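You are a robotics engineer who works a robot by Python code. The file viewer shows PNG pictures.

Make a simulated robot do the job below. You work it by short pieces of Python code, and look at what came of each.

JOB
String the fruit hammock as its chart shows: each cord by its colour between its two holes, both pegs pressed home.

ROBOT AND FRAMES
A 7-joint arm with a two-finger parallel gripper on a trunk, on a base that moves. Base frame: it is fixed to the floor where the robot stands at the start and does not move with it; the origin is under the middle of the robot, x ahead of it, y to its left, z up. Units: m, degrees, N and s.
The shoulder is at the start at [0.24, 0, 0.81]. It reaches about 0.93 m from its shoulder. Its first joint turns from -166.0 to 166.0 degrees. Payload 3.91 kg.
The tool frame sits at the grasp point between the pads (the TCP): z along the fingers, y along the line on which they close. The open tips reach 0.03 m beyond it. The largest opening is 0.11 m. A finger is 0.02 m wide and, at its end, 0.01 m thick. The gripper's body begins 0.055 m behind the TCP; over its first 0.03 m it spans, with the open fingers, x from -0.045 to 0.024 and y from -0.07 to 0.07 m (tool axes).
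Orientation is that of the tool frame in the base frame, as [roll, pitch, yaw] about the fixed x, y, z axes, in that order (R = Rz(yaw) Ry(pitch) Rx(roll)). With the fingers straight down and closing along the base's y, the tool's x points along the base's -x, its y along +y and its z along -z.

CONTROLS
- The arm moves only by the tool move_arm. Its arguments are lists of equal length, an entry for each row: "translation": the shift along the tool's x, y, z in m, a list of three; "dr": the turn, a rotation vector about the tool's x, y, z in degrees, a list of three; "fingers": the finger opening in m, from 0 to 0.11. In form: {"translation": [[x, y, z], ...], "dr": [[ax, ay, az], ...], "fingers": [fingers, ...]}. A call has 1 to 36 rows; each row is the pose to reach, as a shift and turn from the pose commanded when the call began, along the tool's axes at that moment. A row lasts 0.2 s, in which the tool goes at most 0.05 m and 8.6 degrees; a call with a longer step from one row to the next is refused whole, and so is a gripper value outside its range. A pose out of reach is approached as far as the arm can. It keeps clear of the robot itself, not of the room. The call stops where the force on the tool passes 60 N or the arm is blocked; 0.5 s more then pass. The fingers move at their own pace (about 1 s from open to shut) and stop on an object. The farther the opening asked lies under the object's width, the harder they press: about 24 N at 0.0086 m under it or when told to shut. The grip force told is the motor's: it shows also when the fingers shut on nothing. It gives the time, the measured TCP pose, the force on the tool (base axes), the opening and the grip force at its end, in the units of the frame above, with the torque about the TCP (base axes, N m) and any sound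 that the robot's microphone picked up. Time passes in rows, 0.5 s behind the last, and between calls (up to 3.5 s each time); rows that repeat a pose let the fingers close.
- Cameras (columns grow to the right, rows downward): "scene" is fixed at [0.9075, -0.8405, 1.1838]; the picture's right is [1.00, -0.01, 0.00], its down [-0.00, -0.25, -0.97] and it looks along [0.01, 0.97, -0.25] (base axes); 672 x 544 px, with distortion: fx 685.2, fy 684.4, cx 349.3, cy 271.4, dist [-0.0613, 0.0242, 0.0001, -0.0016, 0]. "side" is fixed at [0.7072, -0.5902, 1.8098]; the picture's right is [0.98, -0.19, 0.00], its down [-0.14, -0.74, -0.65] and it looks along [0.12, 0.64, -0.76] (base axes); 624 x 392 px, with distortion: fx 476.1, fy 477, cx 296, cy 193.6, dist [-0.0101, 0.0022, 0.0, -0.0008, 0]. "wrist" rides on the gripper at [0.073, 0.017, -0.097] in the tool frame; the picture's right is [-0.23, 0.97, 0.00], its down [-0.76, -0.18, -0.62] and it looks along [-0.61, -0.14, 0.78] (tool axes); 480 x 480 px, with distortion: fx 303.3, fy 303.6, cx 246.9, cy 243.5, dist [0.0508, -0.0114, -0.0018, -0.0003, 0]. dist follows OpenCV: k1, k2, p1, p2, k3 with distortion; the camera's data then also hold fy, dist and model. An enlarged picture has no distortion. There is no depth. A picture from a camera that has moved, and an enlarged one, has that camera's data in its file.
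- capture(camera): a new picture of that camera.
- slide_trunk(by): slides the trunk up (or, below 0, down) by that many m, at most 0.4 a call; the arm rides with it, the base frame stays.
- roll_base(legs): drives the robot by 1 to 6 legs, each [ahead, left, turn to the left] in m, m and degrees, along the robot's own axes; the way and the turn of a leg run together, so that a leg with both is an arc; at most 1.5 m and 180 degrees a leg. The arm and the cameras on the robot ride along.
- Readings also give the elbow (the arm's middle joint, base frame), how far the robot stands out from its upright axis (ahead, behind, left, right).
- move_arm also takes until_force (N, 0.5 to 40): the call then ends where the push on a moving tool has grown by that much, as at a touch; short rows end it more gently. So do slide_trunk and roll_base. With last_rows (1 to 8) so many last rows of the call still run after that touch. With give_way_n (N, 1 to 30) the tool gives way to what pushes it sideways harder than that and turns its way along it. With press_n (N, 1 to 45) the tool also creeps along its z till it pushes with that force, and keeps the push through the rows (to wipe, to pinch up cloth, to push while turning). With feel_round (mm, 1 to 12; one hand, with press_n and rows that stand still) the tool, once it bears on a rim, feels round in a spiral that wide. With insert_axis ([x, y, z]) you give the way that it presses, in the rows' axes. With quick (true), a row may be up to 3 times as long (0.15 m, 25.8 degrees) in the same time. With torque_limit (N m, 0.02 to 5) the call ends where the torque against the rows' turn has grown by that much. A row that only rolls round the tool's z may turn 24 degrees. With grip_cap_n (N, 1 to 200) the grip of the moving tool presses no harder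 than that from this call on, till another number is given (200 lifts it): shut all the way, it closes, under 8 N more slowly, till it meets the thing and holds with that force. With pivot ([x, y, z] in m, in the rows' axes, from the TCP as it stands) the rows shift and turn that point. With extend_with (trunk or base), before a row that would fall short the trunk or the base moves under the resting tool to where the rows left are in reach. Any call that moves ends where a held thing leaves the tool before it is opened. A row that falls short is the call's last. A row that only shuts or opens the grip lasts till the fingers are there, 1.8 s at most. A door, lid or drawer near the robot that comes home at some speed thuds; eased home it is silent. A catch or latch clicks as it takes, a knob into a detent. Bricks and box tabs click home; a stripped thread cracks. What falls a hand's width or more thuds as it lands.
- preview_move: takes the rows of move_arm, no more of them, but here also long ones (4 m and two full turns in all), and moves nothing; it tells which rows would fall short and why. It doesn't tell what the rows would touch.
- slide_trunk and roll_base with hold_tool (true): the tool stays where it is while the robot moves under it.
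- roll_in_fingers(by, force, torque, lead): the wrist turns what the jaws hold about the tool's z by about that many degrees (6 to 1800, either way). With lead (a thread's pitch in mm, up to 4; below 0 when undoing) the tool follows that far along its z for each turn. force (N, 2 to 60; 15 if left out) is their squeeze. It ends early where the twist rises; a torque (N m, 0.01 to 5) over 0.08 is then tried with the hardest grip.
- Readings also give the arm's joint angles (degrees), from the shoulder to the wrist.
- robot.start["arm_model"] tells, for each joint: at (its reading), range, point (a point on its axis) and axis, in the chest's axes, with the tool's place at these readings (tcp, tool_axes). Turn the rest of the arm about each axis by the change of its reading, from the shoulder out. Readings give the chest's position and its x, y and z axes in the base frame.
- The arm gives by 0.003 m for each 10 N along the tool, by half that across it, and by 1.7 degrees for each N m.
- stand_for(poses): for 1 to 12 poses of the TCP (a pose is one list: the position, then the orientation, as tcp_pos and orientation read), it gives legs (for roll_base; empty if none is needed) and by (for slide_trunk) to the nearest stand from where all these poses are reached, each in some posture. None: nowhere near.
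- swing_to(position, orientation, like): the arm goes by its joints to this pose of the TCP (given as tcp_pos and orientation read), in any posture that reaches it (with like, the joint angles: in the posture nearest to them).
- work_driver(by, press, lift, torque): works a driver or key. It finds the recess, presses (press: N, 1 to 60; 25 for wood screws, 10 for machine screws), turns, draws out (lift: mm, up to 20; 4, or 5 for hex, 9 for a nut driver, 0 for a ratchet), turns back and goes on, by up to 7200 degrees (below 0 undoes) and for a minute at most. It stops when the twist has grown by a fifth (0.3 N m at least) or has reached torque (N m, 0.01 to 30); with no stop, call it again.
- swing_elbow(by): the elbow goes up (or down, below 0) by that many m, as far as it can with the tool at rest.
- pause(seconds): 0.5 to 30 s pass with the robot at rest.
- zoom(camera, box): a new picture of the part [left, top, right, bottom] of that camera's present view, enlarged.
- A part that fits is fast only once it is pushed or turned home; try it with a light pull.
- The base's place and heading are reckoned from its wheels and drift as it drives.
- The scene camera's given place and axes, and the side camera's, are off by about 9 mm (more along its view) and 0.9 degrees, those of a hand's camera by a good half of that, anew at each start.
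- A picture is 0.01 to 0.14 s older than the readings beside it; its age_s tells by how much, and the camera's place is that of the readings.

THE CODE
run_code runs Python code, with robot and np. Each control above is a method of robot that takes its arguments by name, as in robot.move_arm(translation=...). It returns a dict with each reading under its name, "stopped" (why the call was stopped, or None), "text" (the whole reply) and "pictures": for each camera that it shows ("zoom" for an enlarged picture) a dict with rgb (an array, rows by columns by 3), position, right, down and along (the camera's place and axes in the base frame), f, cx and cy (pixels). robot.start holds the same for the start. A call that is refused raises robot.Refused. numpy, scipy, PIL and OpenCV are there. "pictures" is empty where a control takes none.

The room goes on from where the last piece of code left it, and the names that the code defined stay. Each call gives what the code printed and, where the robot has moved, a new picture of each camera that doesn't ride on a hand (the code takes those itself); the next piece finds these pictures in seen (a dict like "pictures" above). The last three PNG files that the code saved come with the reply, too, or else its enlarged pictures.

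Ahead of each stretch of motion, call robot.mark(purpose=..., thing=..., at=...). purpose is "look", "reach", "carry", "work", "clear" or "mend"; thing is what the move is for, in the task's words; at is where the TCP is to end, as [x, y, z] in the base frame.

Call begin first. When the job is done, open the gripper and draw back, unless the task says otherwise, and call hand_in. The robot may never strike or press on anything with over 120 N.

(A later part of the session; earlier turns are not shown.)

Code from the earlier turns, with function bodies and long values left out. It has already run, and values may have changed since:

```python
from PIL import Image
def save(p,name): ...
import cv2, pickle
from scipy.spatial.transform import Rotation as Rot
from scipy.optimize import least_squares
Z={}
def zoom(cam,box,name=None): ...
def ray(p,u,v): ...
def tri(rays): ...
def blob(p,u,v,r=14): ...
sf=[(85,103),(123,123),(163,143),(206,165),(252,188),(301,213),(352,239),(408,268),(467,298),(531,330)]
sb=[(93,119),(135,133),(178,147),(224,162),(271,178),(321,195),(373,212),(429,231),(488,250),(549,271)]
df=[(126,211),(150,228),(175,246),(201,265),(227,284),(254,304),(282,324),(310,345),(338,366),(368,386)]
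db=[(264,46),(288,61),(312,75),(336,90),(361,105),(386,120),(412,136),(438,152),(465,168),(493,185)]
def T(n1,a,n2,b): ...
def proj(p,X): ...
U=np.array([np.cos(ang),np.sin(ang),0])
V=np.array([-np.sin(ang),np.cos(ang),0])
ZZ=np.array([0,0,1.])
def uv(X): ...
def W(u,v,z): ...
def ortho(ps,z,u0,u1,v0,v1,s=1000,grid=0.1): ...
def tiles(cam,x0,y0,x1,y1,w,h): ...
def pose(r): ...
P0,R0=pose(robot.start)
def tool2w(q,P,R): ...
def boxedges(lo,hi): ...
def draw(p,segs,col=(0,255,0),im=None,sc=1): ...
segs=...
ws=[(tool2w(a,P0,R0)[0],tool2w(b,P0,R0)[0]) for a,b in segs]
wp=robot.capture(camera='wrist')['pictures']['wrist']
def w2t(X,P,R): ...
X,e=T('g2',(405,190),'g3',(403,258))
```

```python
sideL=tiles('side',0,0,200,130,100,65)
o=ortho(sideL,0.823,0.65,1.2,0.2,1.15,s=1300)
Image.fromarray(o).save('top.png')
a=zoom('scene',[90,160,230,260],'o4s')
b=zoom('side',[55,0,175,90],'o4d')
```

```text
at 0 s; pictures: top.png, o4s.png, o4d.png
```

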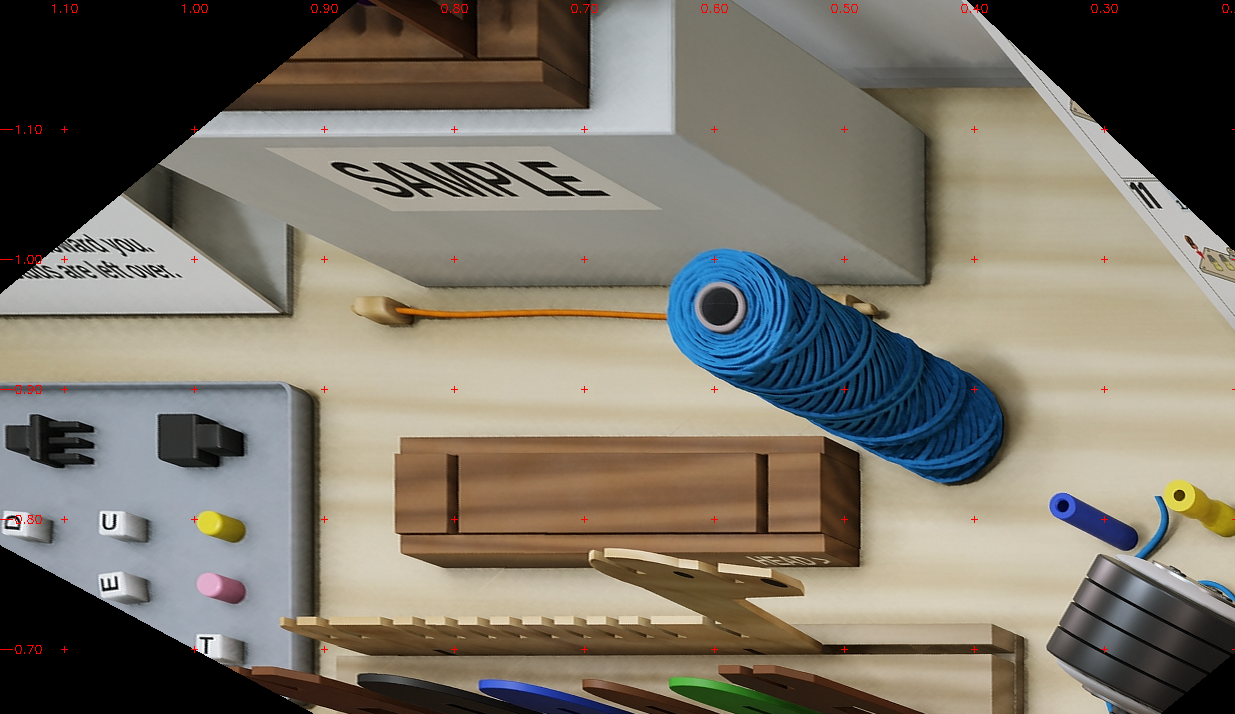

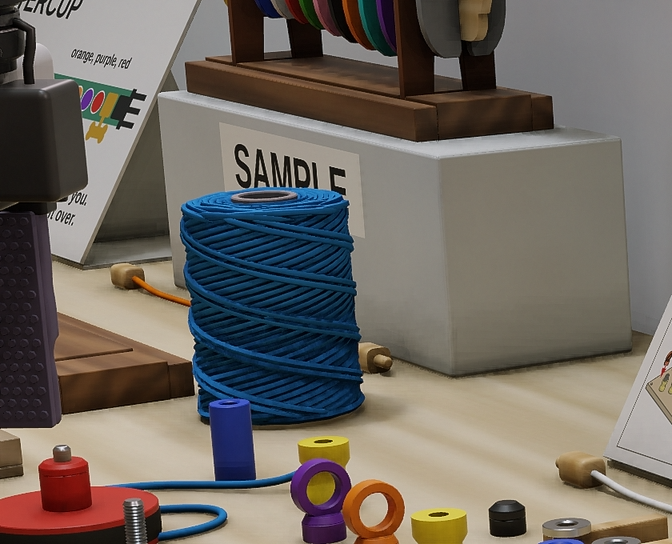

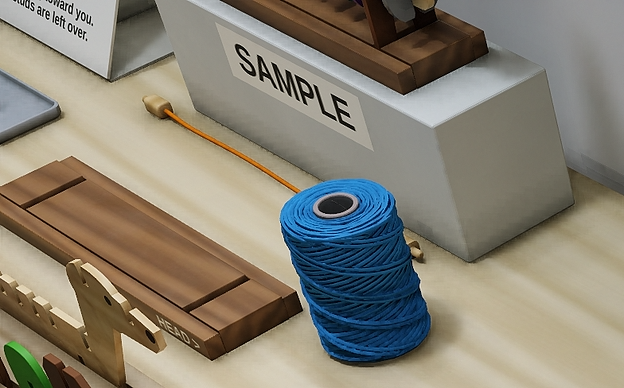

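```python
AM=robot.start['arm_model']
q_at=np.array(AM['at']);QR=np.array(AM['range']);PT=np.array(AM['point']);AX=np.array(AM['axis']);AX/=np.linalg.norm(AX,axis=1)[:,None]
TCP0=np.array(AM['tcp']);TA0=np.array(AM['tool_axes']).T
def rod(a,t):
    K=np.array([[0,-a[2],a[1]],[a[2],0,-a[0]],[-a[1],a[0],0]]);return np.eye(3)+np.sin(t)*K+(1-np.cos(t))*K@K
def fk(q):
    R=np.eye(3);t=np.zeros(3);pts=[];axs=[]
    for i in range(7):
        pts.append(R@PT[i]+t);axs.append(R@AX[i])
        Ri=rod(AX[i],np.radians(q[i]-q_at[i]))
        t=t+R@(PT[i]-Ri@PT[i]);R=R@Ri
    return R@TCP0+t,R@TA0,np.array(pts),np.array(axs)
def Rz(d): return rod(ZZ,np.radians(d))
def ik(P,R,q0,chest,head,iters=60,center=0.0):
    Rc=Rz(head);p=Rc.T@(P-chest);Rt=Rc.T@R;q=np.array(q0,float)
    mid=QR.mean(1);half=(QR[:,1]-QR[:,0])/2
    for it in range(iters):
        x,Rr,pts,axs=fk(q)
        e=np.r_[p-x,0.3*Rot.from_matrix(Rt@Rr.T).as_rotvec()]
        J=np.vstack([np.cross(axs,x-pts).T,0.3*axs.T])
        Jp=J.T@np.linalg.inv(J@J.T+1e-4*np.eye(6))
        dq=Jp@e
        s=(q-mid)/half
        dq+=(np.eye(7)-Jp@J)@(-center*s**5)
        m=np.abs(dq).max()
        if m>0.3:dq*=0.3/m
        q=np.clip(q+np.degrees(dq),QR[:,0],QR[:,1])
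        if np.linalg.norm(e)<2e-4 and (center==0 or it>8):break
    x,Rr,pts,axs=fk(q)
    err=np.linalg.norm(np.r_[p-x,0.3*Rot.from_matrix(Rt@Rr.T).as_rotvec()])
    return q,err,chest+Rc@pts[3]
def dirv(deg): return np.cos(np.radians(deg))*U+np.sin(np.radians(deg))*V   # table-frame heading: 0=+u, 90=+v
def Rpick(pdeg,a):
    p=dirv(pdeg);a=np.radians(a);z=-np.cos(a)*ZZ+np.sin(a)*p;x=np.sin(a)*ZZ+np.cos(a)*p
    return np.stack([x,np.cross(z,x),z],1)
def Rins(pdeg,a): return Rpick(pdeg,a-90)
def interp(keys,dp=0.04,dr=7.5):
    out=[]
    for (Pa,Ra),(Pb,Rb) in zip(keys[:-1],keys[1:]):
        rv=Rot.from_matrix(Rb@Ra.T).as_rotvec()
        n=int(max(1,np.ceil(np.linalg.norm(Pb-Pa)/dp),np.ceil(np.degrees(np.linalg.norm(rv))/dr)))
        for k in range(1,n+1): out.append((Pa+(Pb-Pa)*k/n,Rot.from_rotvec(rv*k/n).as_matrix()@Ra))
    return out
rng=np.random.default_rng(0)
def best(P,R,chest,head,n=12):
    res=[]
    for k in range(n):
        q0=np.array([rng.uniform(-60,90),rng.uniform(50,120),rng.uniform(-90,90),90,rng.uniform(-120,120),rng.uniform(20,100),rng.uniform(-150,150)])
        q,e,el=ik(P,R,q0,chest,head,center=0.3)
        if e<1e-3 and q[5]>0: res.append((np.min(np.minimum(q-QR[:,0],QR[:,1]-q)),q,el))
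    res.sort(key=lambda r:-r[0]);return res
tests={'ins10':(W(.564,-.915,.935),Rins(90,55)),'insK':(W(.8,-.915,.935),Rins(90,55)),'ins1':(W(.564,-.665,.935),Rins(90,55)),'insA':(W(.8,-.665,.935),Rins(90,55)),
'tray':(W(.68,-.70,.86),Rpick(90,55)),'back':(W(.9,-.35,.84),Rpick(0,55)),'front':(W(.55,-.52,.84),Rpick(180,55)),'w2':(W(.92,.16,.84),Rpick(75,55)),'w1':(W(.69,.08,.84),Rpick(90,55)),
'lift':(W(.6,-.35,1.22),Rpick(45,10)),'lift2':(W(.68,-.7,1.22),Rins(90,55))}
for (bu,bv,hd,cz) in [(0.08,-0.45,39.5,1.15),(0.0,-0.45,39.5,1.15),(0.08,-0.35,20,1.15)]:
    chest=W(bu,bv,cz)+Rz(hd)@[0.14,0,0]
    print(bu,bv,hd,cz)
    for k,(P,R) in tests.items():
        r=best(P,R,chest,hd,6)
        print('  ',k,(round(r[0][0]),r[0][1].round(),uv(r[0][2]).round(2)) if r else None)
```

```text
0.08 -0.45 39.5 1.15
   ins10 (26, array([ -3.,  95., 101., 119., 110.,  47., 146.]), array([ 0.68, -0.46,  1.18]))
   insK (25, array([  74.,   99., -109.,   81., -113.,   78.,  -78.]), array([ 0.45, -0.78,  1.2 ]))
   ins1 None
   insA (24, array([ -35.,   54.,   66.,  105.,  103.,   89., -148.]), array([ 0.58, -0.3 ,  0.95]))
   tray (19, array([ 94.,  66., -90.,  85., -59.,  96., -97.]), array([ 0.33, -0.78,  1.  ]))
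   back (2, array([-76.,  28.,  77., 111., 162.,  61., -14.]), array([ 0.4 , -0.29,  0.84]))
   front (18, array([-50.,  77., 112., 115.,  60.,  97., 113.]), array([ 0.57, -0.21,  1.06]))
   w2 None
   w1 (38, array([  -2.,   38.,  -63.,   92., -126.,   56.,  -23.]), array([ 0.55, -0.41,  0.88]))
   lift (15, array([ 56., 109., -48., 128., -54., 100.,  40.]), array([ 0.53, -0.71,  1.29]))
   lift2 (4, array([ -44.,  112.,   65.,  114.,   52.,   67., -168.]), array([ 0.58, -0.25,  1.3 ]))
0.0 -0.45 39.5 1.15
   ins10 (25, array([  99.,   99., -104.,  109., -121.,   81.,  -75.]), array([ 0.22, -0.81,  1.2 ]))
   insK (31, array([  15.,   61.,   36.,   59.,  124.,   84., -141.]), array([ 0.55, -0.55,  1.  ]))
   ins1 (12, array([  81.,  104., -105.,  135., -111.,   98.,  -36.]), array([ 0.33, -0.79,  1.23]))
   insA (36, array([ -34.,   87.,   94.,   87.,   69.,   59., -136.]), array([ 0.56, -0.28,  1.13]))
   tray (19, array([ 80.,  67., -85.,  70., -59.,  96., -99.]), array([ 0.33, -0.77,  1.01]))
   back (8, array([-63.,  67.,  98.,  95., 156.,  44., -56.]), array([ 0.42, -0.17,  1.01]))
   front (13, array([-42.,  80., 110.,  99.,  57., 102., 121.]), array([ 0.52, -0.24,  1.07]))
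   w2 None
   w1 (49, array([  -6.,   45.,  -56.,   77., -115.,   54.,  -35.]), array([ 0.5 , -0.39,  0.91]))
   lift (14, array([ 51., 109., -56., 117., -62., 101.,  31.]), array([ 0.47, -0.69,  1.28]))
   lift2 (10, array([ -35.,  104.,   66.,  100.,   60.,   77., -162.]), array([ 0.54, -0.28,  1.25]))
0.08 -0.35 20 1.15
   ins10 (20, array([-22.,  89.,  96., 114., 110.,  53., 152.]), array([ 0.67, -0.45,  1.14]))
   insK (28, array([  53.,   96., -106.,   74., -115.,   79.,  -83.]), array([ 0.45, -0.76,  1.18]))
   ins1 (3, array([  73.,  105., -105.,  144., -115.,   96.,  -37.]), array([ 0.32, -0.78,  1.24]))
   insA (23, array([ -52.,   58.,   68.,  102.,  101.,   85., -149.]), array([ 0.59, -0.29,  0.97]))
   tray (18, array([  72.,   68.,  -90.,   79.,  -58.,   97., -100.]), array([ 0.34, -0.76,  1.01]))
   back (2, array([-92.,  59.,  99., 109., 162.,  52., -51.]), array([ 0.43, -0.15,  0.96]))
   front (17, array([-66.,  76., 111., 112.,  60.,  98., 112.]), array([ 0.57, -0.2 ,  1.05]))
   w2 None
   w1 (50, array([ -11.,   54.,  -84.,   92., -114.,   42.,  -15.]), array([ 0.6 , -0.44,  0.94]))
   lift (15, array([ 39., 108., -48., 127., -55., 100.,  36.]), array([ 0.5 , -0.7 ,  1.29]))
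   lift2 (4, array([ 68., 120., -72., 110., -88., 110., -67.]), array([ 0.36, -0.73,  1.34]))
at 0 s; pictures: none, as the robot has not moved
```

```python
def onz(p,u,v,z):
    o,d=ray(p,u,v);return o+d*(z-o[2])/d[2]
print('foot',onz(Z['c3'],236,366,0.02).round(3),onz(Z['c3'],100,392,0.02).round(3))
S0=robot.start['pictures']
for px in [(28,310),(50,322),(60,540),(78,540)]:
    o,d=ray(S0['scene'],*px); t=(0.52-o@U)/(d@U); print('leg',uv(o+t*d).round(3))
# analytic-ish swivel scan
def scan(P,R,chest,head):
    out=[]
    for j3 in (-20,-45,-70,-95,-120):
        q=np.array([30,90,j3,90,-60,70,-50.])
        q,e,el=ik(P,R,q,chest,head,iters=40)
        if e<1e-3 and q[5]>0: out.append((np.min(np.minimum(q-QR[:,0],QR[:,1]-q)),q,el))
    out=[o for o in out if o[2][2]>0.97]
    out.sort(key=lambda r:-r[0]);return out[0] if out else None
tests['w2']=(W(.92,-.16,.84),Rpick(-75,55))
for (su,sv,hd,cz) in [(0.25,-0.42,20,1.05),(0.25,-0.42,20,1.12),(0.18,-0.48,20,1.05),(0.3,-0.35,20,1.08)]:
    chest=W(su,sv,cz)-Rz(hd)@[0.1,0,0]
    print(su,sv,hd,cz)
    for k,(P,R) in tests.items():
        r=scan(P,R,chest,hd)
        print('  ',k,(round(r[0]),r[1].round(),uv(r[2]).round(2)) if r else None)
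```

```text
foot [0.134 0.166 0.02 ] [-0.153  0.165  0.02 ]
leg [0.52  0.257 0.745]
leg [0.52  0.101 0.759]
leg [0.52  0.243 0.188]
leg [0.52  0.095 0.273]
0.25 -0.42 20 1.05
   ins10 (22, array([  84.,  102.,  -91.,  105., -114.,   87.,  -87.]), array([ 0.2 , -0.77,  1.12]))
   insK (27, array([  43.,   95.,  -91.,   56., -120.,   88.,  -97.]), array([ 0.45, -0.72,  1.08]))
   ins1 (9, array([ 72., 115., -91., 135., -98.,  96., -47.]), array([ 0.28, -0.75,  1.2 ]))
   insA (14, array([  36.,  110., -104.,   88., -100.,   95.,  -60.]), array([ 0.47, -0.68,  1.17]))
   tray (21, array([  62.,   87.,  -97.,   72.,  -37.,   94., -102.]), array([ 0.34, -0.77,  1.03]))
   back (14, array([  23.,   92., -105.,  105., -150.,   59.,   87.]), array([ 0.54, -0.64,  1.05]))
   front (0, array([  44.,   93., -106.,  106.,  -54.,  115., -134.]), array([ 0.44, -0.73,  1.06]))
   w2 None
   w1 (42, array([-11.,  82., -95.,  90., -86.,  31., -15.]), array([ 0.61, -0.44,  1.  ]))
   lift (0, array([ 42., 124., -52., 105., -47., 101.,  18.]), array([ 0.41, -0.66,  1.27]))
   lift2 None
0.25 -0.42 20 1.12
   ins10 (26, array([  83.,   98.,  -99.,  106., -120.,   82.,  -82.]), array([ 0.21, -0.78,  1.17]))
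   insK (31, array([  43.,   90.,  -93.,   57., -123.,   84.,  -94.]), array([ 0.45, -0.72,  1.12]))
   ins1 (12, array([  67.,  112., -103.,  135., -107.,   92.,  -41.]), array([ 0.3 , -0.75,  1.25]))
   insA (19, array([  35.,  105., -109.,   89., -104.,   91.,  -56.]), array([ 0.48, -0.69,  1.2 ]))
   tray (24, array([  61.,   82., -101.,   68.,  -40.,   91., -107.]), array([ 0.34, -0.76,  1.06]))
   back (3, array([  24.,   77., -104.,  101., -161.,   59.,   81.]), array([ 0.53, -0.64,  1.03]))
   front (4, array([  42.,   87., -112.,  103.,  -61.,  111., -137.]), array([ 0.45, -0.72,  1.09]))
   w2 None
   w1 (55, array([-11.,  69., -92.,  86., -93.,  33., -21.]), array([ 0.59, -0.43,  0.99]))
   lift (5, array([ 44., 119., -56., 115., -52.,  95.,  21.]), array([ 0.41, -0.68,  1.31]))
   lift2 (1, array([ 57., 119., -74.,  97., -93., 114., -74.]), array([ 0.35, -0.71,  1.3 ]))
0.18 -0.48 20 1.05
   ins10 (19, array([  72.,  105.,  -94.,  104., -110.,   90.,  -77.]), array([ 0.21, -0.83,  1.14]))
   insK (27, array([  28.,   96.,  -95.,   41., -117.,   88.,  -96.]), array([ 0.45, -0.72,  1.09]))
   ins1 (7, array([ 54., 106., -90., 125., -99., 108., -41.]), array([ 0.31, -0.8 ,  1.15]))
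   insA (16, array([  21.,  108., -108.,   71.,  -98.,   96.,  -63.]), array([ 0.47, -0.68,  1.15]))
   tray (26, array([ 52.,  86., -95.,  68., -37.,  89., -97.]), array([ 0.33, -0.81,  1.02]))
   back (21, array([   7.,   96., -111.,   86., -143.,   51.,   89.]), array([ 0.52, -0.61,  1.08]))
   front (0, array([  30.,   92., -105.,   93.,  -51.,  115., -133.]), array([ 0.44, -0.73,  1.05]))
   w2 None
   w1 (46, array([-25.,  78., -86.,  63., -74.,  38., -36.]), array([ 0.53, -0.41,  0.98]))
   lift (0, array([ 24., 124., -62.,  92., -55., 103.,  19.]), array([ 0.41, -0.66,  1.27]))
   lift2 None
0.3 -0.35 20 1.08
   ins10 (28, array([  90.,   96.,  -92.,   99., -119.,   82.,  -97.]), array([ 0.22, -0.7 ,  1.12]))
   insK (31, array([  50.,   91.,  -88.,   55., -124.,   84., -103.]), array([ 0.46, -0.67,  1.09]))
   ins1 (10, array([  86.,  109.,  -93.,  137., -109.,   92.,  -57.]), array([ 0.24, -0.69,  1.2 ]))
   insA (17, array([  48.,  107., -103.,   95., -105.,   91.,  -63.]), array([ 0.46, -0.66,  1.18]))
   tray (14, array([  66.,   86., -101.,   63.,  -38.,  101., -112.]), array([ 0.37, -0.7 ,  1.05]))
   back (6, array([  39.,   81., -103.,  114., -158.,   60.,   77.]), array([ 0.51, -0.63,  1.01]))
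   front (1, array([  55.,   94., -111.,  111.,  -62.,  114., -143.]), array([ 0.43, -0.69,  1.09]))
   w2 (13, array([ -33.,   95., -130.,   48.,  -99.,  102.,  132.]), array([ 0.65, -0.24,  1.09]))
   w1 (40, array([   1.,   80., -101.,  107.,  -99.,   27.,   -4.]), array([ 0.64, -0.44,  1.01]))
   lift (8, array([ 57., 116., -44., 116., -46., 103.,  15.]), array([ 0.4 , -0.65,  1.26]))
   lift2 (2, array([ 68., 119., -68.,  94., -94., 113., -85.]), array([ 0.35, -0.66,  1.27]))
at 0 s; pictures: none, as the robot has not moved
```

```python
a=zoom('wrist',[0,170,170,340],'wl0')
b=zoom('wrist',[330,140,480,290],'wr0')
print({k:v for k,v in a.items() if k!='rgb'})
def bright(p,name,g=2.2):
    im=np.asarray(p['rgb']).astype(float)/255
    Image.fromarray((np.clip(im*g,0,1)**0.8*255).astype(np.uint8)).resize((960,960),Image.BICUBIC).save(name)
bright(a,'wl0.png');bright(b,'wr0.png')
```

```text
{'position': array([0.4258, 0.2162, 1.0646]), 'right': array([0.2283, 0.9736, 0.0027]), 'down': array([ 0.7612, -0.1802,  0.623 ]), 'along': array([ 0.6071, -0.1401, -0.7822]), 'f': 863.3, 'cx': 684.0, 'cy': 207.2, 'age_s': 0.113, 'cam': 'wrist'}
at 0 s; pictures: wl0.png, wr0.png
```

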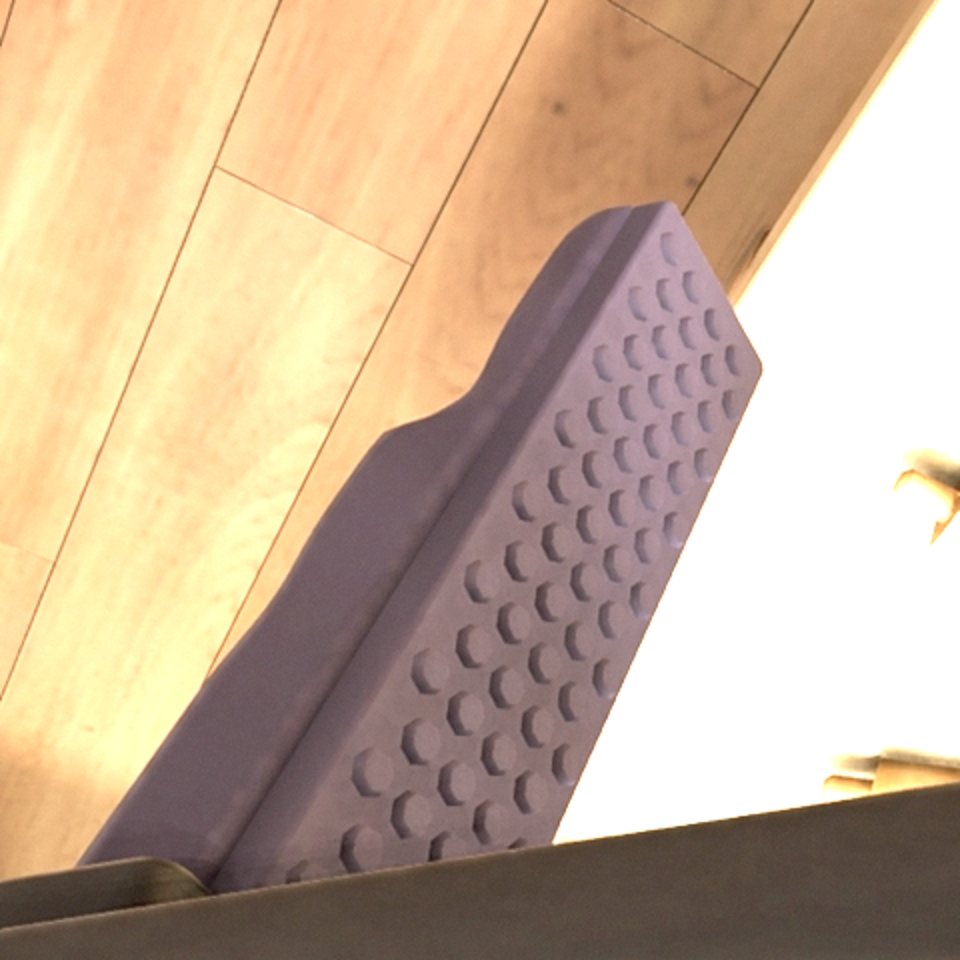

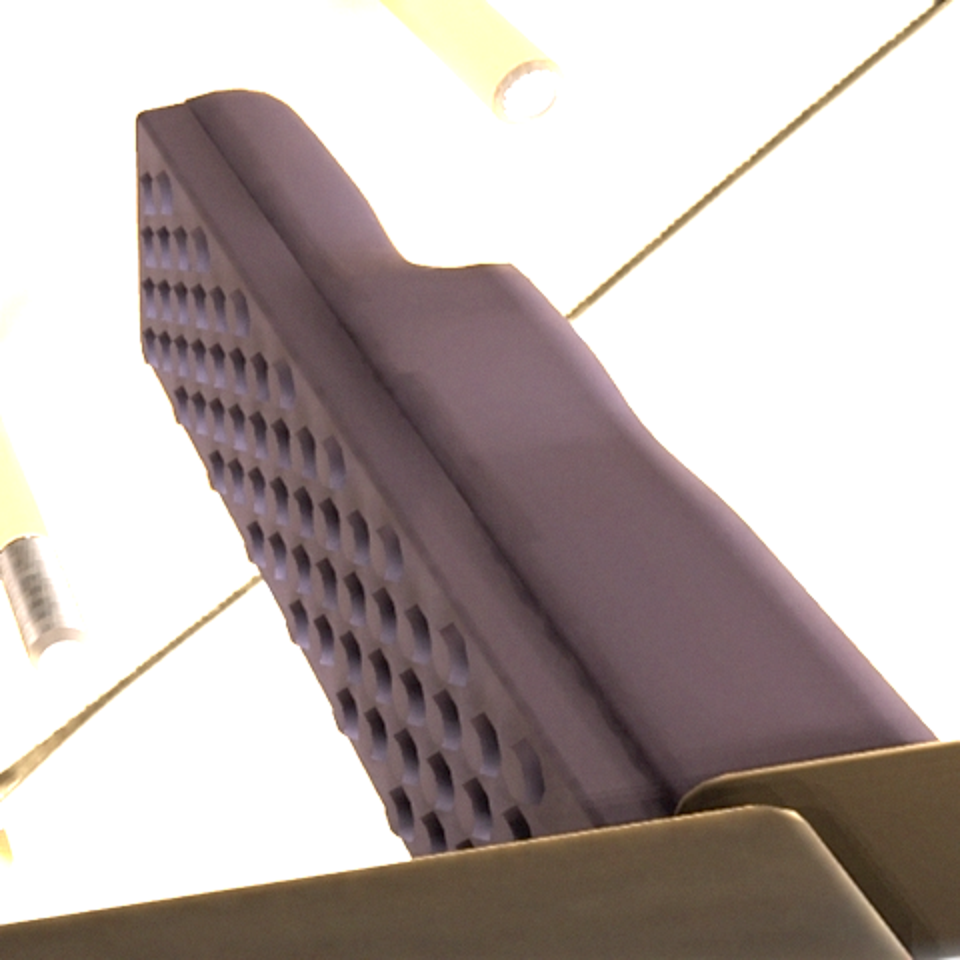

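```python
Z['w0']=dict(wp); Z['w0']['cam']='wrist'
for n in ('wl0','wr0','w0','g1','g2','g3'): Z[n]['P']=P0;Z[n]['R']=R0;Z[n]['open']=0.11;Z[n]['stand']=0
cur=robot.start
STAND=0
def upd(r):
    global cur
    cur=r;return r
def brief(r):
    P,R=pose(r)
    print('t',r['time_s'],'stop',r['stopped'],'uvz',uv(P).round(4),'ori',r['orientation'],'F',r['contact_force'],'Tq',r['wrist_torque'],'open',r['opening'],'grip',r['grasp_force'])
    print('   q',r['joint angles'],'elbow',uv(np.array(r['elbow'])).round(2),'chest',r['chest position'],'base',r['robot x, y, heading'])
    for k in r:
        if 'sound' in k or 'heard' in k: print('   ',k,r[k])
def tag(p):
    p['P'],p['R']=pose(cur);p['open']=cur['opening'];p['stand']=STAND;return p
def zoom(cam,box,name=None):
    r=robot.zoom(camera=cam,box=[int(round(b)) for b in box]); p=dict(r['pictures']['zoom']); p['cam']=cam;tag(p)
    if name: save(p,name+'.png'); Z[name]=p
    return p
def cap(cam,name=None,sc=1):
    p=dict(robot.capture(camera=cam)['pictures'][cam]);p['cam']=cam;tag(p)
    if name:
        Z[name]=p;im=Image.fromarray(np.asarray(p['rgb']))
        if sc!=1: im=im.resize((int(im.width*sc),int(im.height*sc)),Image.BICUBIC)
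        im.save(name+'.png')
    return p
robot.mark(purpose='reach',thing='orange cord',at=[0.71,0.0,1.26])
upd(robot.slide_trunk(by=0.29));brief(cur)
cap('wrist','w1',2)
upd(robot.roll_base(legs=[[0.21,-0.20,0]]));STAND=1;brief(cur);print(cur['text'])
cap('wrist','w2',2)
```

```text
t 4.2 stop None uvz [ 0.5106 -0.1648  1.2579] ori [179.8, 0.0, 180.0] F [0.5, 0.0, 0.0] Tq [0.0, 0.01, 0.0] open 0.11 grip 0.1
   q [27.3, 117.7, -48.9, 106.5, -47.6, 115.2, -80.3] elbow [ 0.33 -0.43  1.28] chest [0.1388, 0.0003, 1.0995] base [-0.0017, 0.0017, -0.1]
t 6.7 stop None uvz [ 0.5468 -0.4469  1.2578] ori [179.8, 0.0, 180.0] F [0.3, -0.1, -0.4] Tq [-0.01, -0.03, 0.03] open 0.11 grip 0.0
   q [27.2, 117.7, -48.9, 106.5, -47.6, 115.2, -80.2] elbow [ 0.37 -0.71  1.29] chest [0.3489, -0.1961, 1.1002] base [0.2071, -0.1994, 0.2]
time_s: 6.7
tcp_pos: [0.7062, 0.003, 1.2578]
orientation: [179.8, 0.0, 180.0]
contact_force: [0.3, -0.1, -0.4]
wrist_torque: [-0.01, -0.03, 0.03]
opening: 0.11
grasp_force: 0.0
joint angles: [27.2, 117.7, -48.9, 106.5, -47.6, 115.2, -80.2]
elbow: [0.7342, -0.3121, 1.287]
trunk travel left (down, up): [-0.615, 0.068]
robot x, y, heading: [0.2071, -0.1994, 0.2]
stands out: [0.597, 0.34, 0.34, 0.34]
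chest position: [0.3489, -0.1961, 1.1002]
chest axes: [[1.0, 0.0002, -0.0002], [-0.0002, 1.0, 0.0002], [0.0002, -0.0002, 1.0]]
at 7 s; pictures: scene, side, w1.png, w2.png
```

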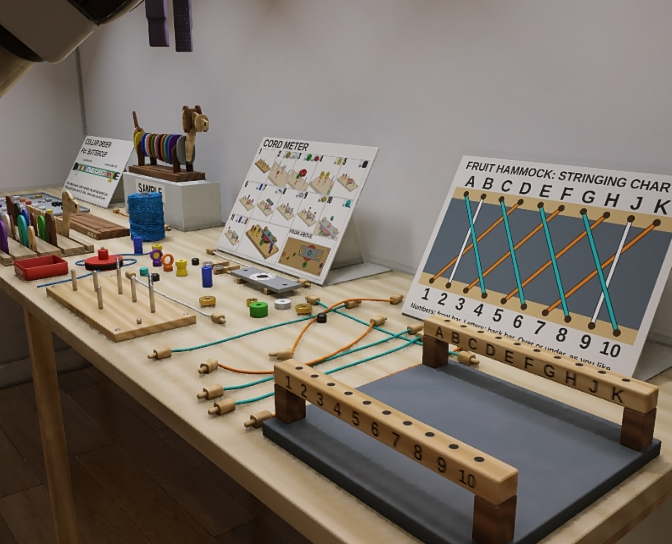

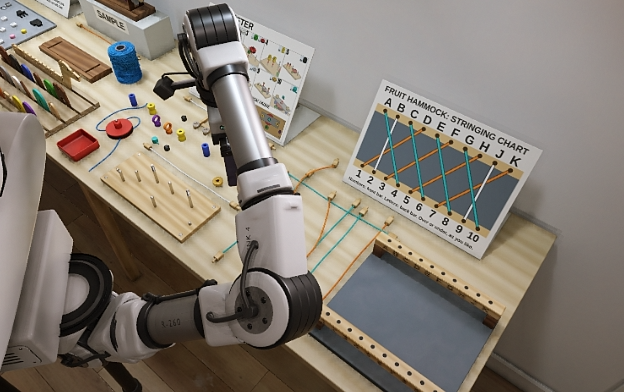

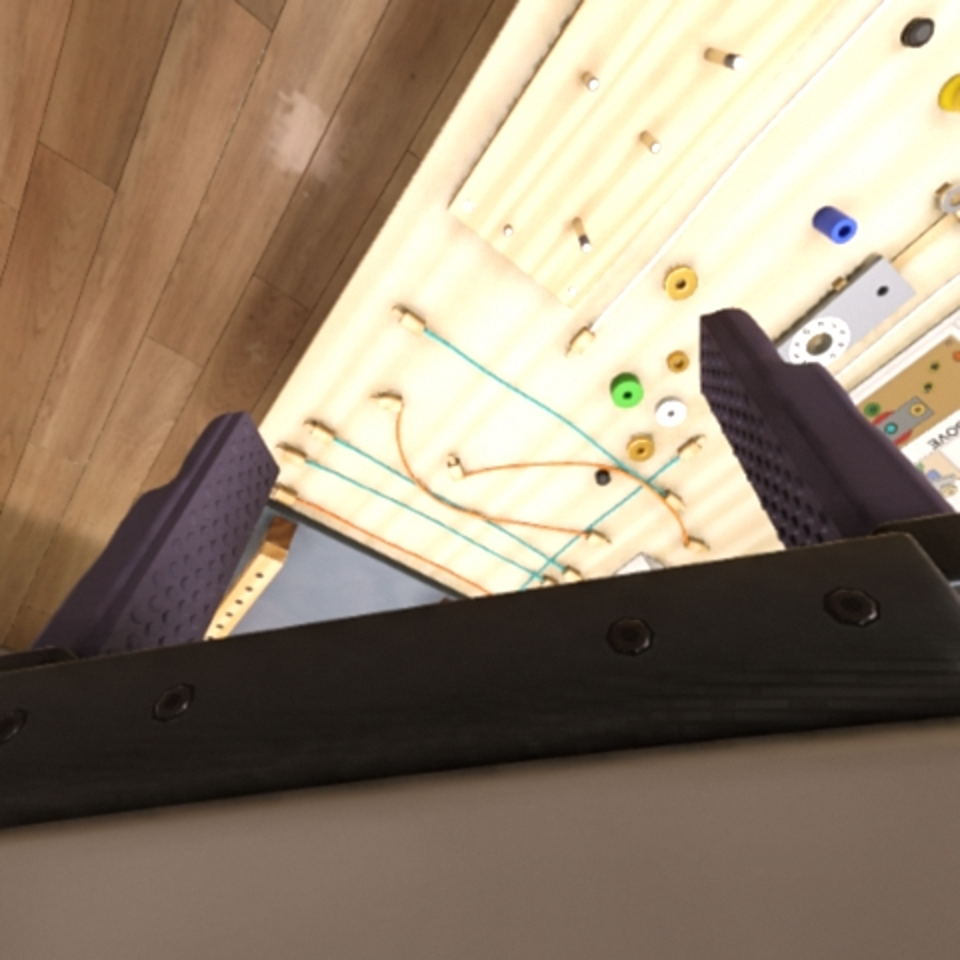

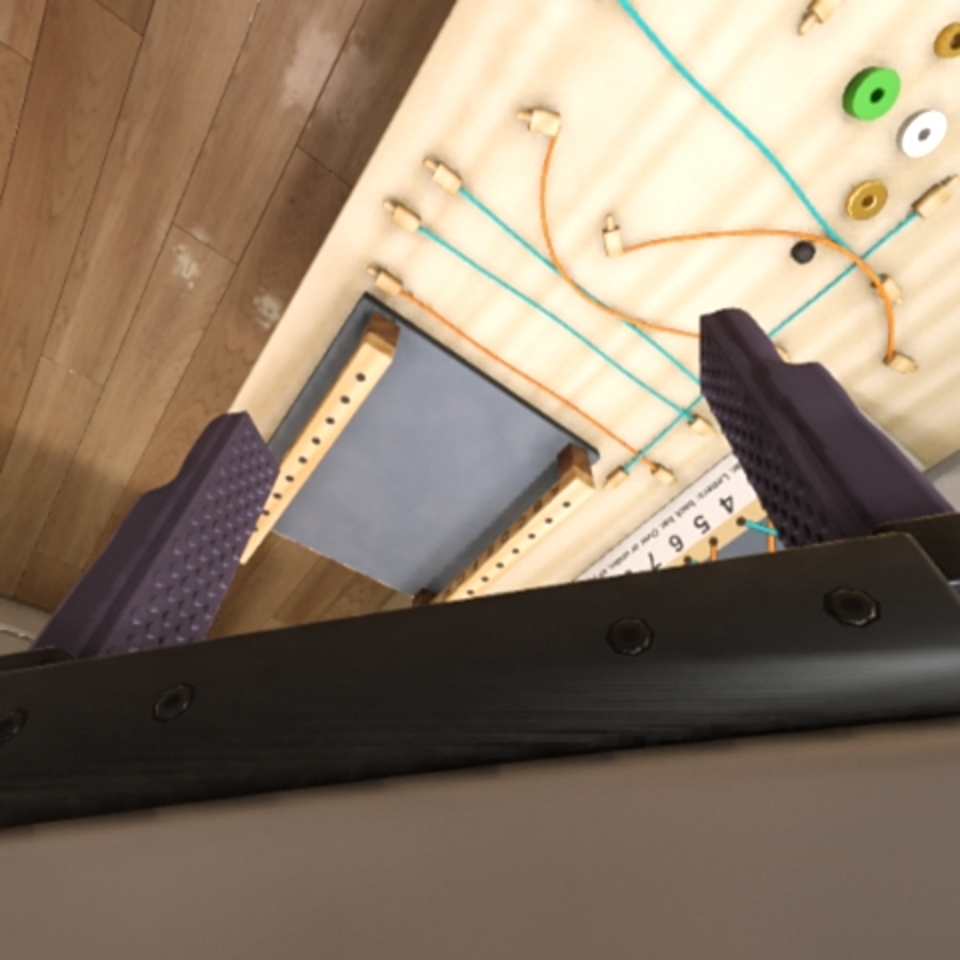

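```python
a=zoom('scene',[130,0,220,70],'g4')
b=zoom('side',[150,60,280,200],'g5')
c=zoom('scene',[215,255,345,345],'ls')
```

```text
at 7 s; pictures: g4.png, g5.png, ls.png
```

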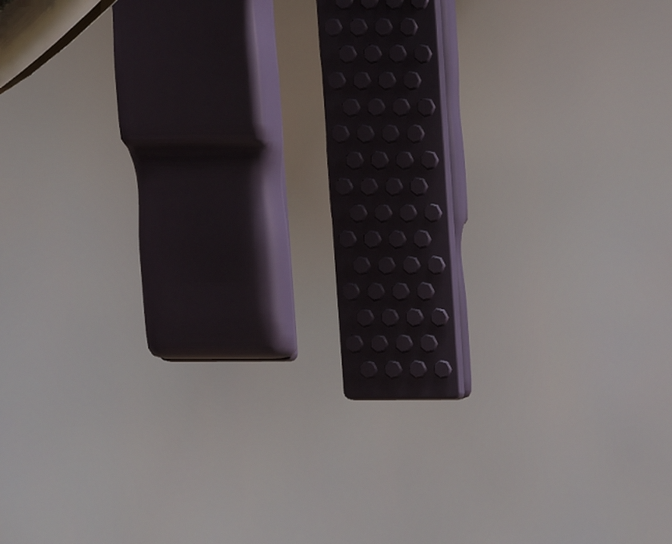

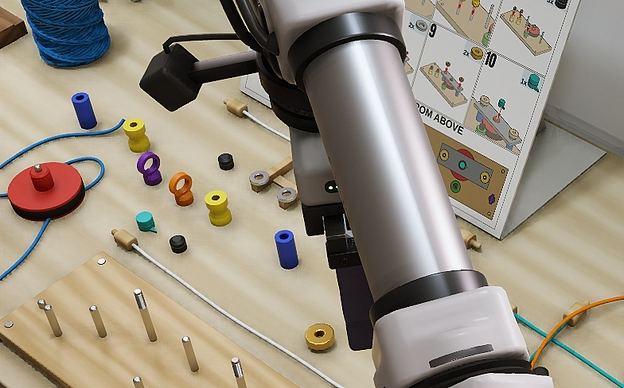

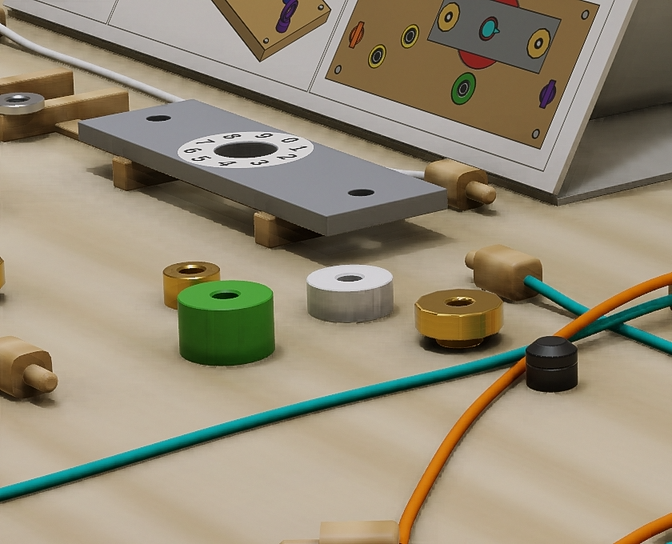

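```python
a=zoom('wrist',[125,130,315,320],'wf2')
b=zoom('wrist',[370,0,480,130],'wl2')
c=zoom('side',[120,130,220,225],'ld')
for n in ('wf2','wl2'): Image.fromarray(Z[n]['rgb']).resize((960,960),Image.BICUBIC).save(n+'.png')
```

```text
at 7 s; pictures: ld.png, wf2.png, wl2.png
```

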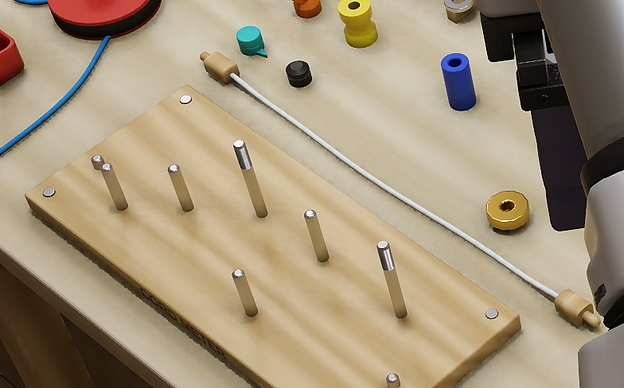

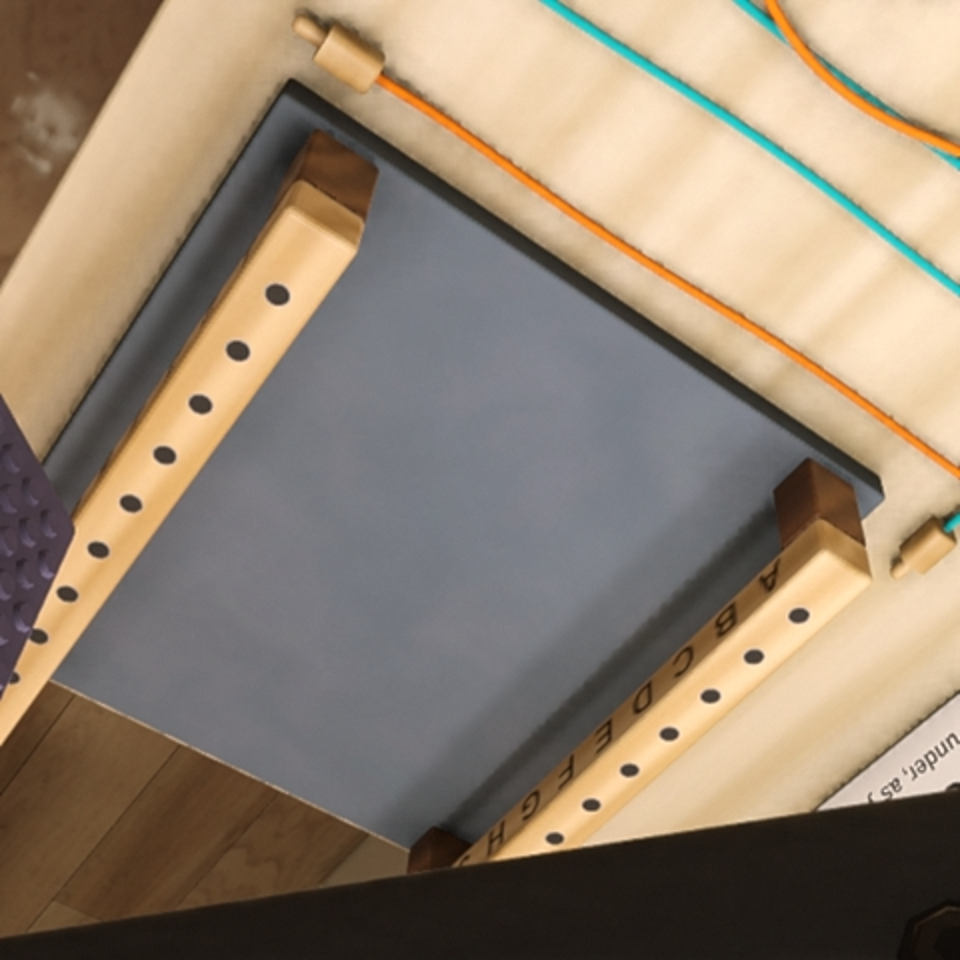

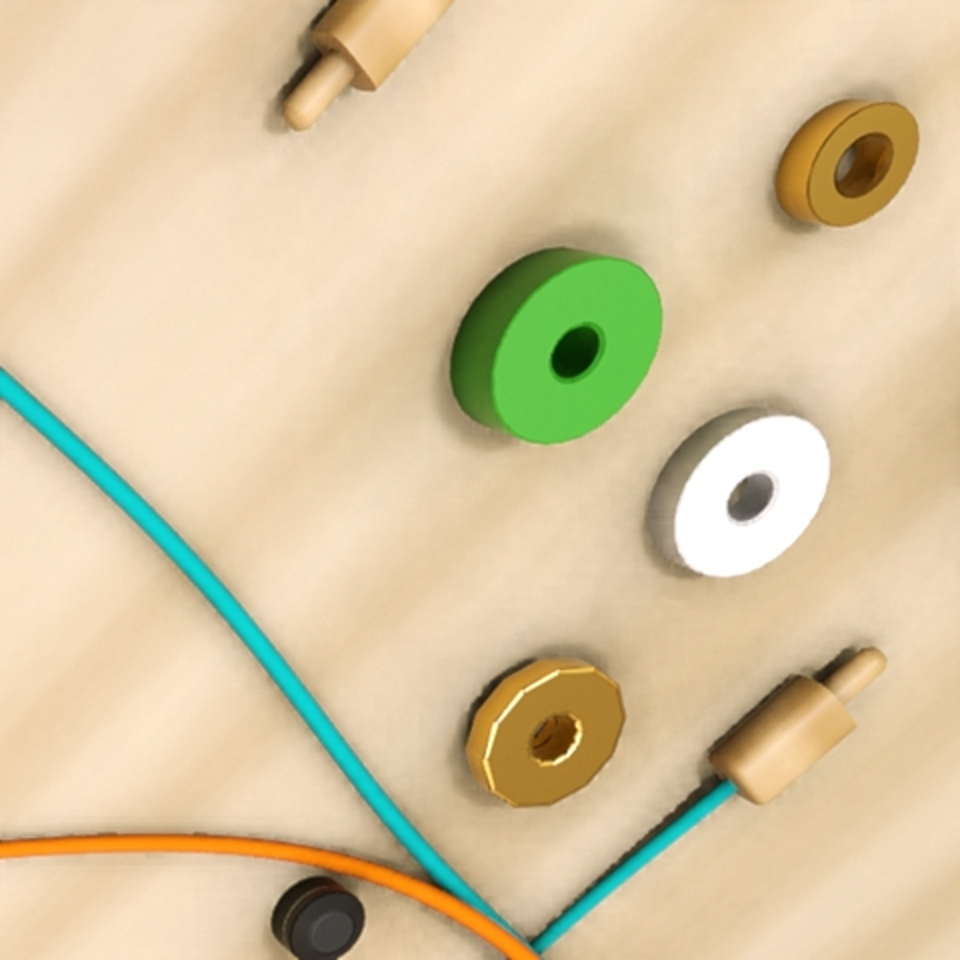

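```python
OBS=[]  # (picname, u, v, spec, sigma_px)
def ob(n,u,v,spec,sig=1.0,sc=1):
    OBS.append((n,(u+0.5)/sc-0.5,(v+0.5)/sc-0.5,spec,sig))
Z['w1']['stand']=0
for ls,ps,ld,bar in ((sf,'sf',df,0),(sb,'sb',db,1)):
    for i in range(10):
        ob(ps,*blob(Z[ps],*ls[i],r=18)[0],('hole',bar,i),0.5)
        if not(bar==0 and i==9): ob('df',*blob(Z['df'],*ld[i],r=8)[0],('hole',bar,i),0.4)
for bar,l in enumerate([[(277,294),(238,350),(201,404),(165,455),(131,503),(98,550),(68,594)],[(799,615),(753,657),(710,696),(669,734),(629,770),(591,805),(555,838)]]):
    for i,(u,v) in enumerate(l): ob('wf2',*blob(Z['wf2'],u/2,v/2,r=9)[0],('hole',bar,i),0.4)
for nm,a,b,c in [('green',(226,295),(577,352),(627,395)),('white',(350,278),(751,498),(671,412)),('nut',(459,301),(556,738),(642,448)),('small',(191,270),(864,164),(678,362))]:
    ob('ls',*a,('lm',nm),1);ob('wl2',*b,('lm',nm),1,2);ob('w1',*c,('lm',nm),0.7,2)
ob('p2d',5,106,('lm','white'));ob('p2d',72,132,('lm','nut'))
ob('ld',507,205,('lm','nut2'));ob('w1',681,283,('lm','nut2'),0.7,2)
ob('ld',455,61,('lm','blue'));ob('w1',843,231,('lm','blue'),0.7,2)
for nm,a,b,c in [('pinA',(383,244),(586,244),(673,485)),('pinB',(310,213),(655,147),(825,308)),('pinC',(238,272),(592,84),(708,191)),('pinD',(393,377),(508,231),(520,412))]:
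    ob('ld',*a,('lm',nm),1);ob('w1',*b,('lm',nm),1,2);ob('w0',*c,('lm',nm),1,2)
ob('wl0',669,199,('pad',1,-1),0.7,2);ob('wl0',763,369,('pad',-1,-1),0.7,2)
ob('wr0',137,113,('pad',1,1),0.7,2);ob('wr0',142,352,('pad',-1,1),1,2)
ob('g2',359,428,('pad',1,1),1.5);ob('g2',417,428,('pad',-1,1),1.5)
ob('g4',344,399,('pad',1,1),1.5);ob('g4',459,399,('pad',-1,1),1.5);ob('g4',297,360,('pad',-1,-1),2)
for nm,(t1,r1),(t2,r2) in [('T1f',((42,112),(152,84)),((127,104),(166,68))),('T2f',((279,303),(400,265)),((311,264),(351,223))),('O3f',((505,438),(632,392)),((452,361),(490,317)))]:
    ob('p1s',*t1,('lmt',nm),2);ob('p1d',*t2,('lmt',nm),1.5)
ob('ls',469,259,('lmt','T4l'),2);ob('p2d',56,68,('lmt','T4l'),1.5);ob('wl2',878,655,('lmt','T4l'),2,2)
ob('wf2',298,24,('lmt','O3f'),1.5,2)
PAR={'scene':np.zeros(6),'side':np.zeros(6),'wrist':np.zeros(6),'st0':np.zeros(3),'frame':np.array([.8583,-.1549,.9,39.5,.028,.236]),'pad':np.array([.01,.03,0.]),'zt':np.array([.823])}
PRI={'scene':(np.zeros(6),[.009,.009,.009,.012,.012,.012]),'side':(np.zeros(6),[.009,.009,.009,.012,.012,.012]),'wrist':(np.zeros(6),[.003,.003,.003,.006,.006,.006]),'pad':(np.array([.01,.03,0.]),[.0005,.001,.0007])}
def hole(bar,i,par=None):
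    x,y,z,a,pt,sep=(par or PAR)['frame'];a=np.radians(a)
    u=np.array([np.cos(a),np.sin(a),0]);v=np.array([-np.sin(a),np.cos(a),0])
    return np.array([x,y,z])+bar*sep*u-i*pt*v
REF={0:np.array([0,0,0.]),1:np.array([.207,-.2,0])}
def stand_tf(s,par):
    k='st%d'%s
    if k not in par: return np.eye(3),np.zeros(3)
    d=par[k];R=rod(ZZ,d[2]);c=REF[s];return R,c-R@c+np.array([d[0],d[1],0])
def fix(p,par=None,own=False):
    """picture with corrected camera pose, in the stand-1 frame (own: in the frame of the readings of its stand)"""
    par=par or PAR;d=par[p['cam']];C=np.stack([p['right'],p['down'],p['along']],1)
    u_,_,vt=np.linalg.svd(C);C=u_@vt
    pos=np.array(p['position'])+C@d[:3];C=C@Rot.from_rotvec(d[3:]).as_matrix()
    if p['cam']=='wrist' and not own:
        R,t=stand_tf(p['stand'],par);pos=R@pos+t;C=R@C
    q=dict(p);q['position']=pos;q['right'],q['down'],q['along']=C.T;return q
def point(spec,p,par):
    if spec[0]=='hole':return hole(spec[1],spec[2],par)
    if spec[0]=='lm':return par['L'+spec[1]]
    if spec[0]=='lmt':return np.r_[par['L'+spec[1]],par['zt']]
    if spec[0]=='pad':
        w,z,dy=par['pad'];X=p['P']+p['R']@np.array([spec[1]*w,spec[2]*(p['open']/2+dy),z])
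    if spec[0]=='tool': X=p['P']+p['R']@par['L'+spec[1]]
    R,t=stand_tf(p['stand'],par);return R@X+t
def bundle(verbose=True):
    for n,u,v,s,_ in OBS:
        if s[0] in('lm','lmt','tool') and 'L'+s[1] not in PAR:
            X=tri([ray(fix(Z[o[0]]),o[1],o[2]) for o in OBS if o[3]==s])[0] if s[0]!='tool' else np.array([0,0,.03])
            PAR['L'+s[1]]=X[:2] if s[0]=='lmt' else X
    ks=list(PAR);idx=np.cumsum([0]+[len(PAR[k]) for k in ks])
    def unp(x):return {k:x[idx[i]:idx[i+1]] for i,k in enumerate(ks)}
    def res(x):
        par=unp(x);F={n:fix(Z[n],par) for n in set(o[0] for o in OBS)};r=[]
        for n,u,v,s,sig in OBS: r.append((proj(F[n],point(s,Z[n],par))[0]-[u,v])/sig)
        for k in ks:
            if k in PRI:r.append((par[k]-PRI[k][0])/PRI[k][1])
            elif k.startswith('st'):r.append(par[k]/[.01,.01,.015])
        return np.concatenate(r)
    s=least_squares(res,np.concatenate([PAR[k] for k in ks]),loss='soft_l1',x_scale='jac')
    PAR.update({k:v.copy() for k,v in unp(s.x).items()})
    sd=unp(np.sqrt(np.diag(np.linalg.inv(s.jac.T@s.jac))))
    if verbose:
        for k in ks:
            if k[0]!='L':print(k,PAR[k].round(4),'+-',sd[k].round(4))
        r=s.fun[:2*len(OBS)].reshape(-1,2);print('rms',np.sqrt((r**2).mean()))
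        for o,e in zip(OBS,r):
            if np.abs(e).max()>2.2:print(o[0],o[3],(e*o[4]).round(1))
bundle()
```

```text
scene [ 0.0013  0.0012  0.0006 -0.0097 -0.0008  0.0037] +- [0.0013 0.0013 0.0018 0.0005 0.0014 0.0007]
side [ 0.0032  0.0031  0.0088  0.0026 -0.0072 -0.0004] +- [0.0019 0.0022 0.002  0.002  0.0017 0.0016]
wrist [ 0.0033  0.0011 -0.008  -0.0037  0.0059 -0.0031] +- [0.0004 0.0007 0.001  0.0008 0.0021 0.0011]
st0 [-0.0017  0.0025 -0.0001] +- [0.002  0.004  0.0056]
frame [ 8.57200e-01 -1.45600e-01  8.85800e-01  3.97626e+01  2.80000e-02
  2.39800e-01] +- [0.0004 0.0009 0.0013 0.0803 0.0001 0.0005]
pad [0.0099 0.0302 0.0015] +- [0.0001 0.001  0.0003]
zt [0.8076] +- [0.0014]
rms 0.5131811543179675
g2 ('pad', -1, 1) [ 5.9 -0.1]
at 7 s; pictures: none, as the robot has not moved
```

```python
ang=np.radians(PAR['frame'][3])
U=np.array([np.cos(ang),np.sin(ang),0]);V=np.array([-np.sin(ang),np.cos(ang),0])
def F(n): return fix(Z[n])
def ds(u,v,sc): return (u+.5)/sc-.5,(v+.5)/sc-.5
def T(*a):
    X,e=tri([ray(F(a[i]),*a[i+1]) for i in range(0,len(a),2)]);return X,max(e)
def Tz(n,u,v,z=None,sc=1): return onz(F(n),*ds(u,v,sc),PAR['zt'][0] if z is None else z)
print('holes',uv(hole(0,0)).round(4),uv(hole(1,9)).round(4))
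print('tray corners',[uv(T(*a)[0]).round(3) for a in [('df',(77,246),'p1s',(588,419)),('df',(222,75),'sb',(30,226))]])
print('bar end',uv(T('df',(247,25),'sb',(62,101))[0]).round(3),uv(T('df',(108,183),'sf',(66,79))[0]).round(3),uv(T('df',(91,205),'sf',(24,95))[0]).round(3))
def pegsegs(rear,d,up=ZZ,w=.016,Lh=.022,Lp=.015,r=.0033):
    d=d/np.linalg.norm(d);s=np.cross(up,d);s/=np.linalg.norm(s);n=np.cross(d,s)
    segs=[];rc=.004;h=w/2
    prof=[np.array([sx*(h-rc),sy*(h-rc)])+rc*np.array([np.cos(t),np.sin(t)]) for (sx,sy,t0) in((1,1,0),(-1,1,90),(-1,-1,180),(1,-1,270)) for t in np.radians(t0+np.array([0,45,90]))]
    for L in(0,Lh):
        ps=[rear+L*d+a*s+b*n for a,b in prof];segs+=list(zip(ps,ps[1:]+ps[:1]))
    for k in(1,4,7,10):a,b=prof[k];segs.append((rear+a*s+b*n,rear+Lh*d+a*s+b*n))
    for L in(Lh,Lh+Lp-.002):
        ps=[rear+L*d+r*(np.cos(t)*s+np.sin(t)*n) for t in np.linspace(0,2*np.pi,9)];segs+=list(zip(ps[:-1],ps[1:]))
    segs.append((rear,rear+(Lh+Lp)*d))
    return segs
tip=Tz('wl2',882,652,sc=2);rear=Tz('wl2',738,780,sc=2);print(uv(tip),uv(rear),np.linalg.norm(tip-rear))
d=tip-rear
Image.fromarray(draw(F('wl2'),pegsegs(rear,d),col=(255,0,0),sc=4)[1150:1750,1300:1900]).save('z1.png')
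tip=Tz('p1d',311,264);rear=Tz('p1d',351,223);print(uv(tip),uv(rear),np.linalg.norm(tip-rear))
Image.fromarray(draw(F('p1s'),pegsegs(rear,tip-rear),col=(255,0,0),sc=4)[850:1450,1000:1800]).save('z2.png')
```

```text
holes [ 0.5658 -0.6602  0.8858] [ 0.8056 -0.9119  0.8858]
tray corners [array([ 0.535, -0.629,  0.819]), array([ 0.792, -0.628,  0.819])]
bar end [ 0.815 -0.631  0.886] [ 0.578 -0.63   0.885] [ 0.551 -0.632  0.884]
[ 0.87665695 -0.25238974  0.80762235] [ 0.87664309 -0.28578798  0.80762235] 0.03339824297629619
[ 0.5215243  -0.50226931  0.80762235] [ 0.55697659 -0.50252671  0.80762235] 0.03545322315056517
at 7 s; pictures: z1.png, z2.png
```

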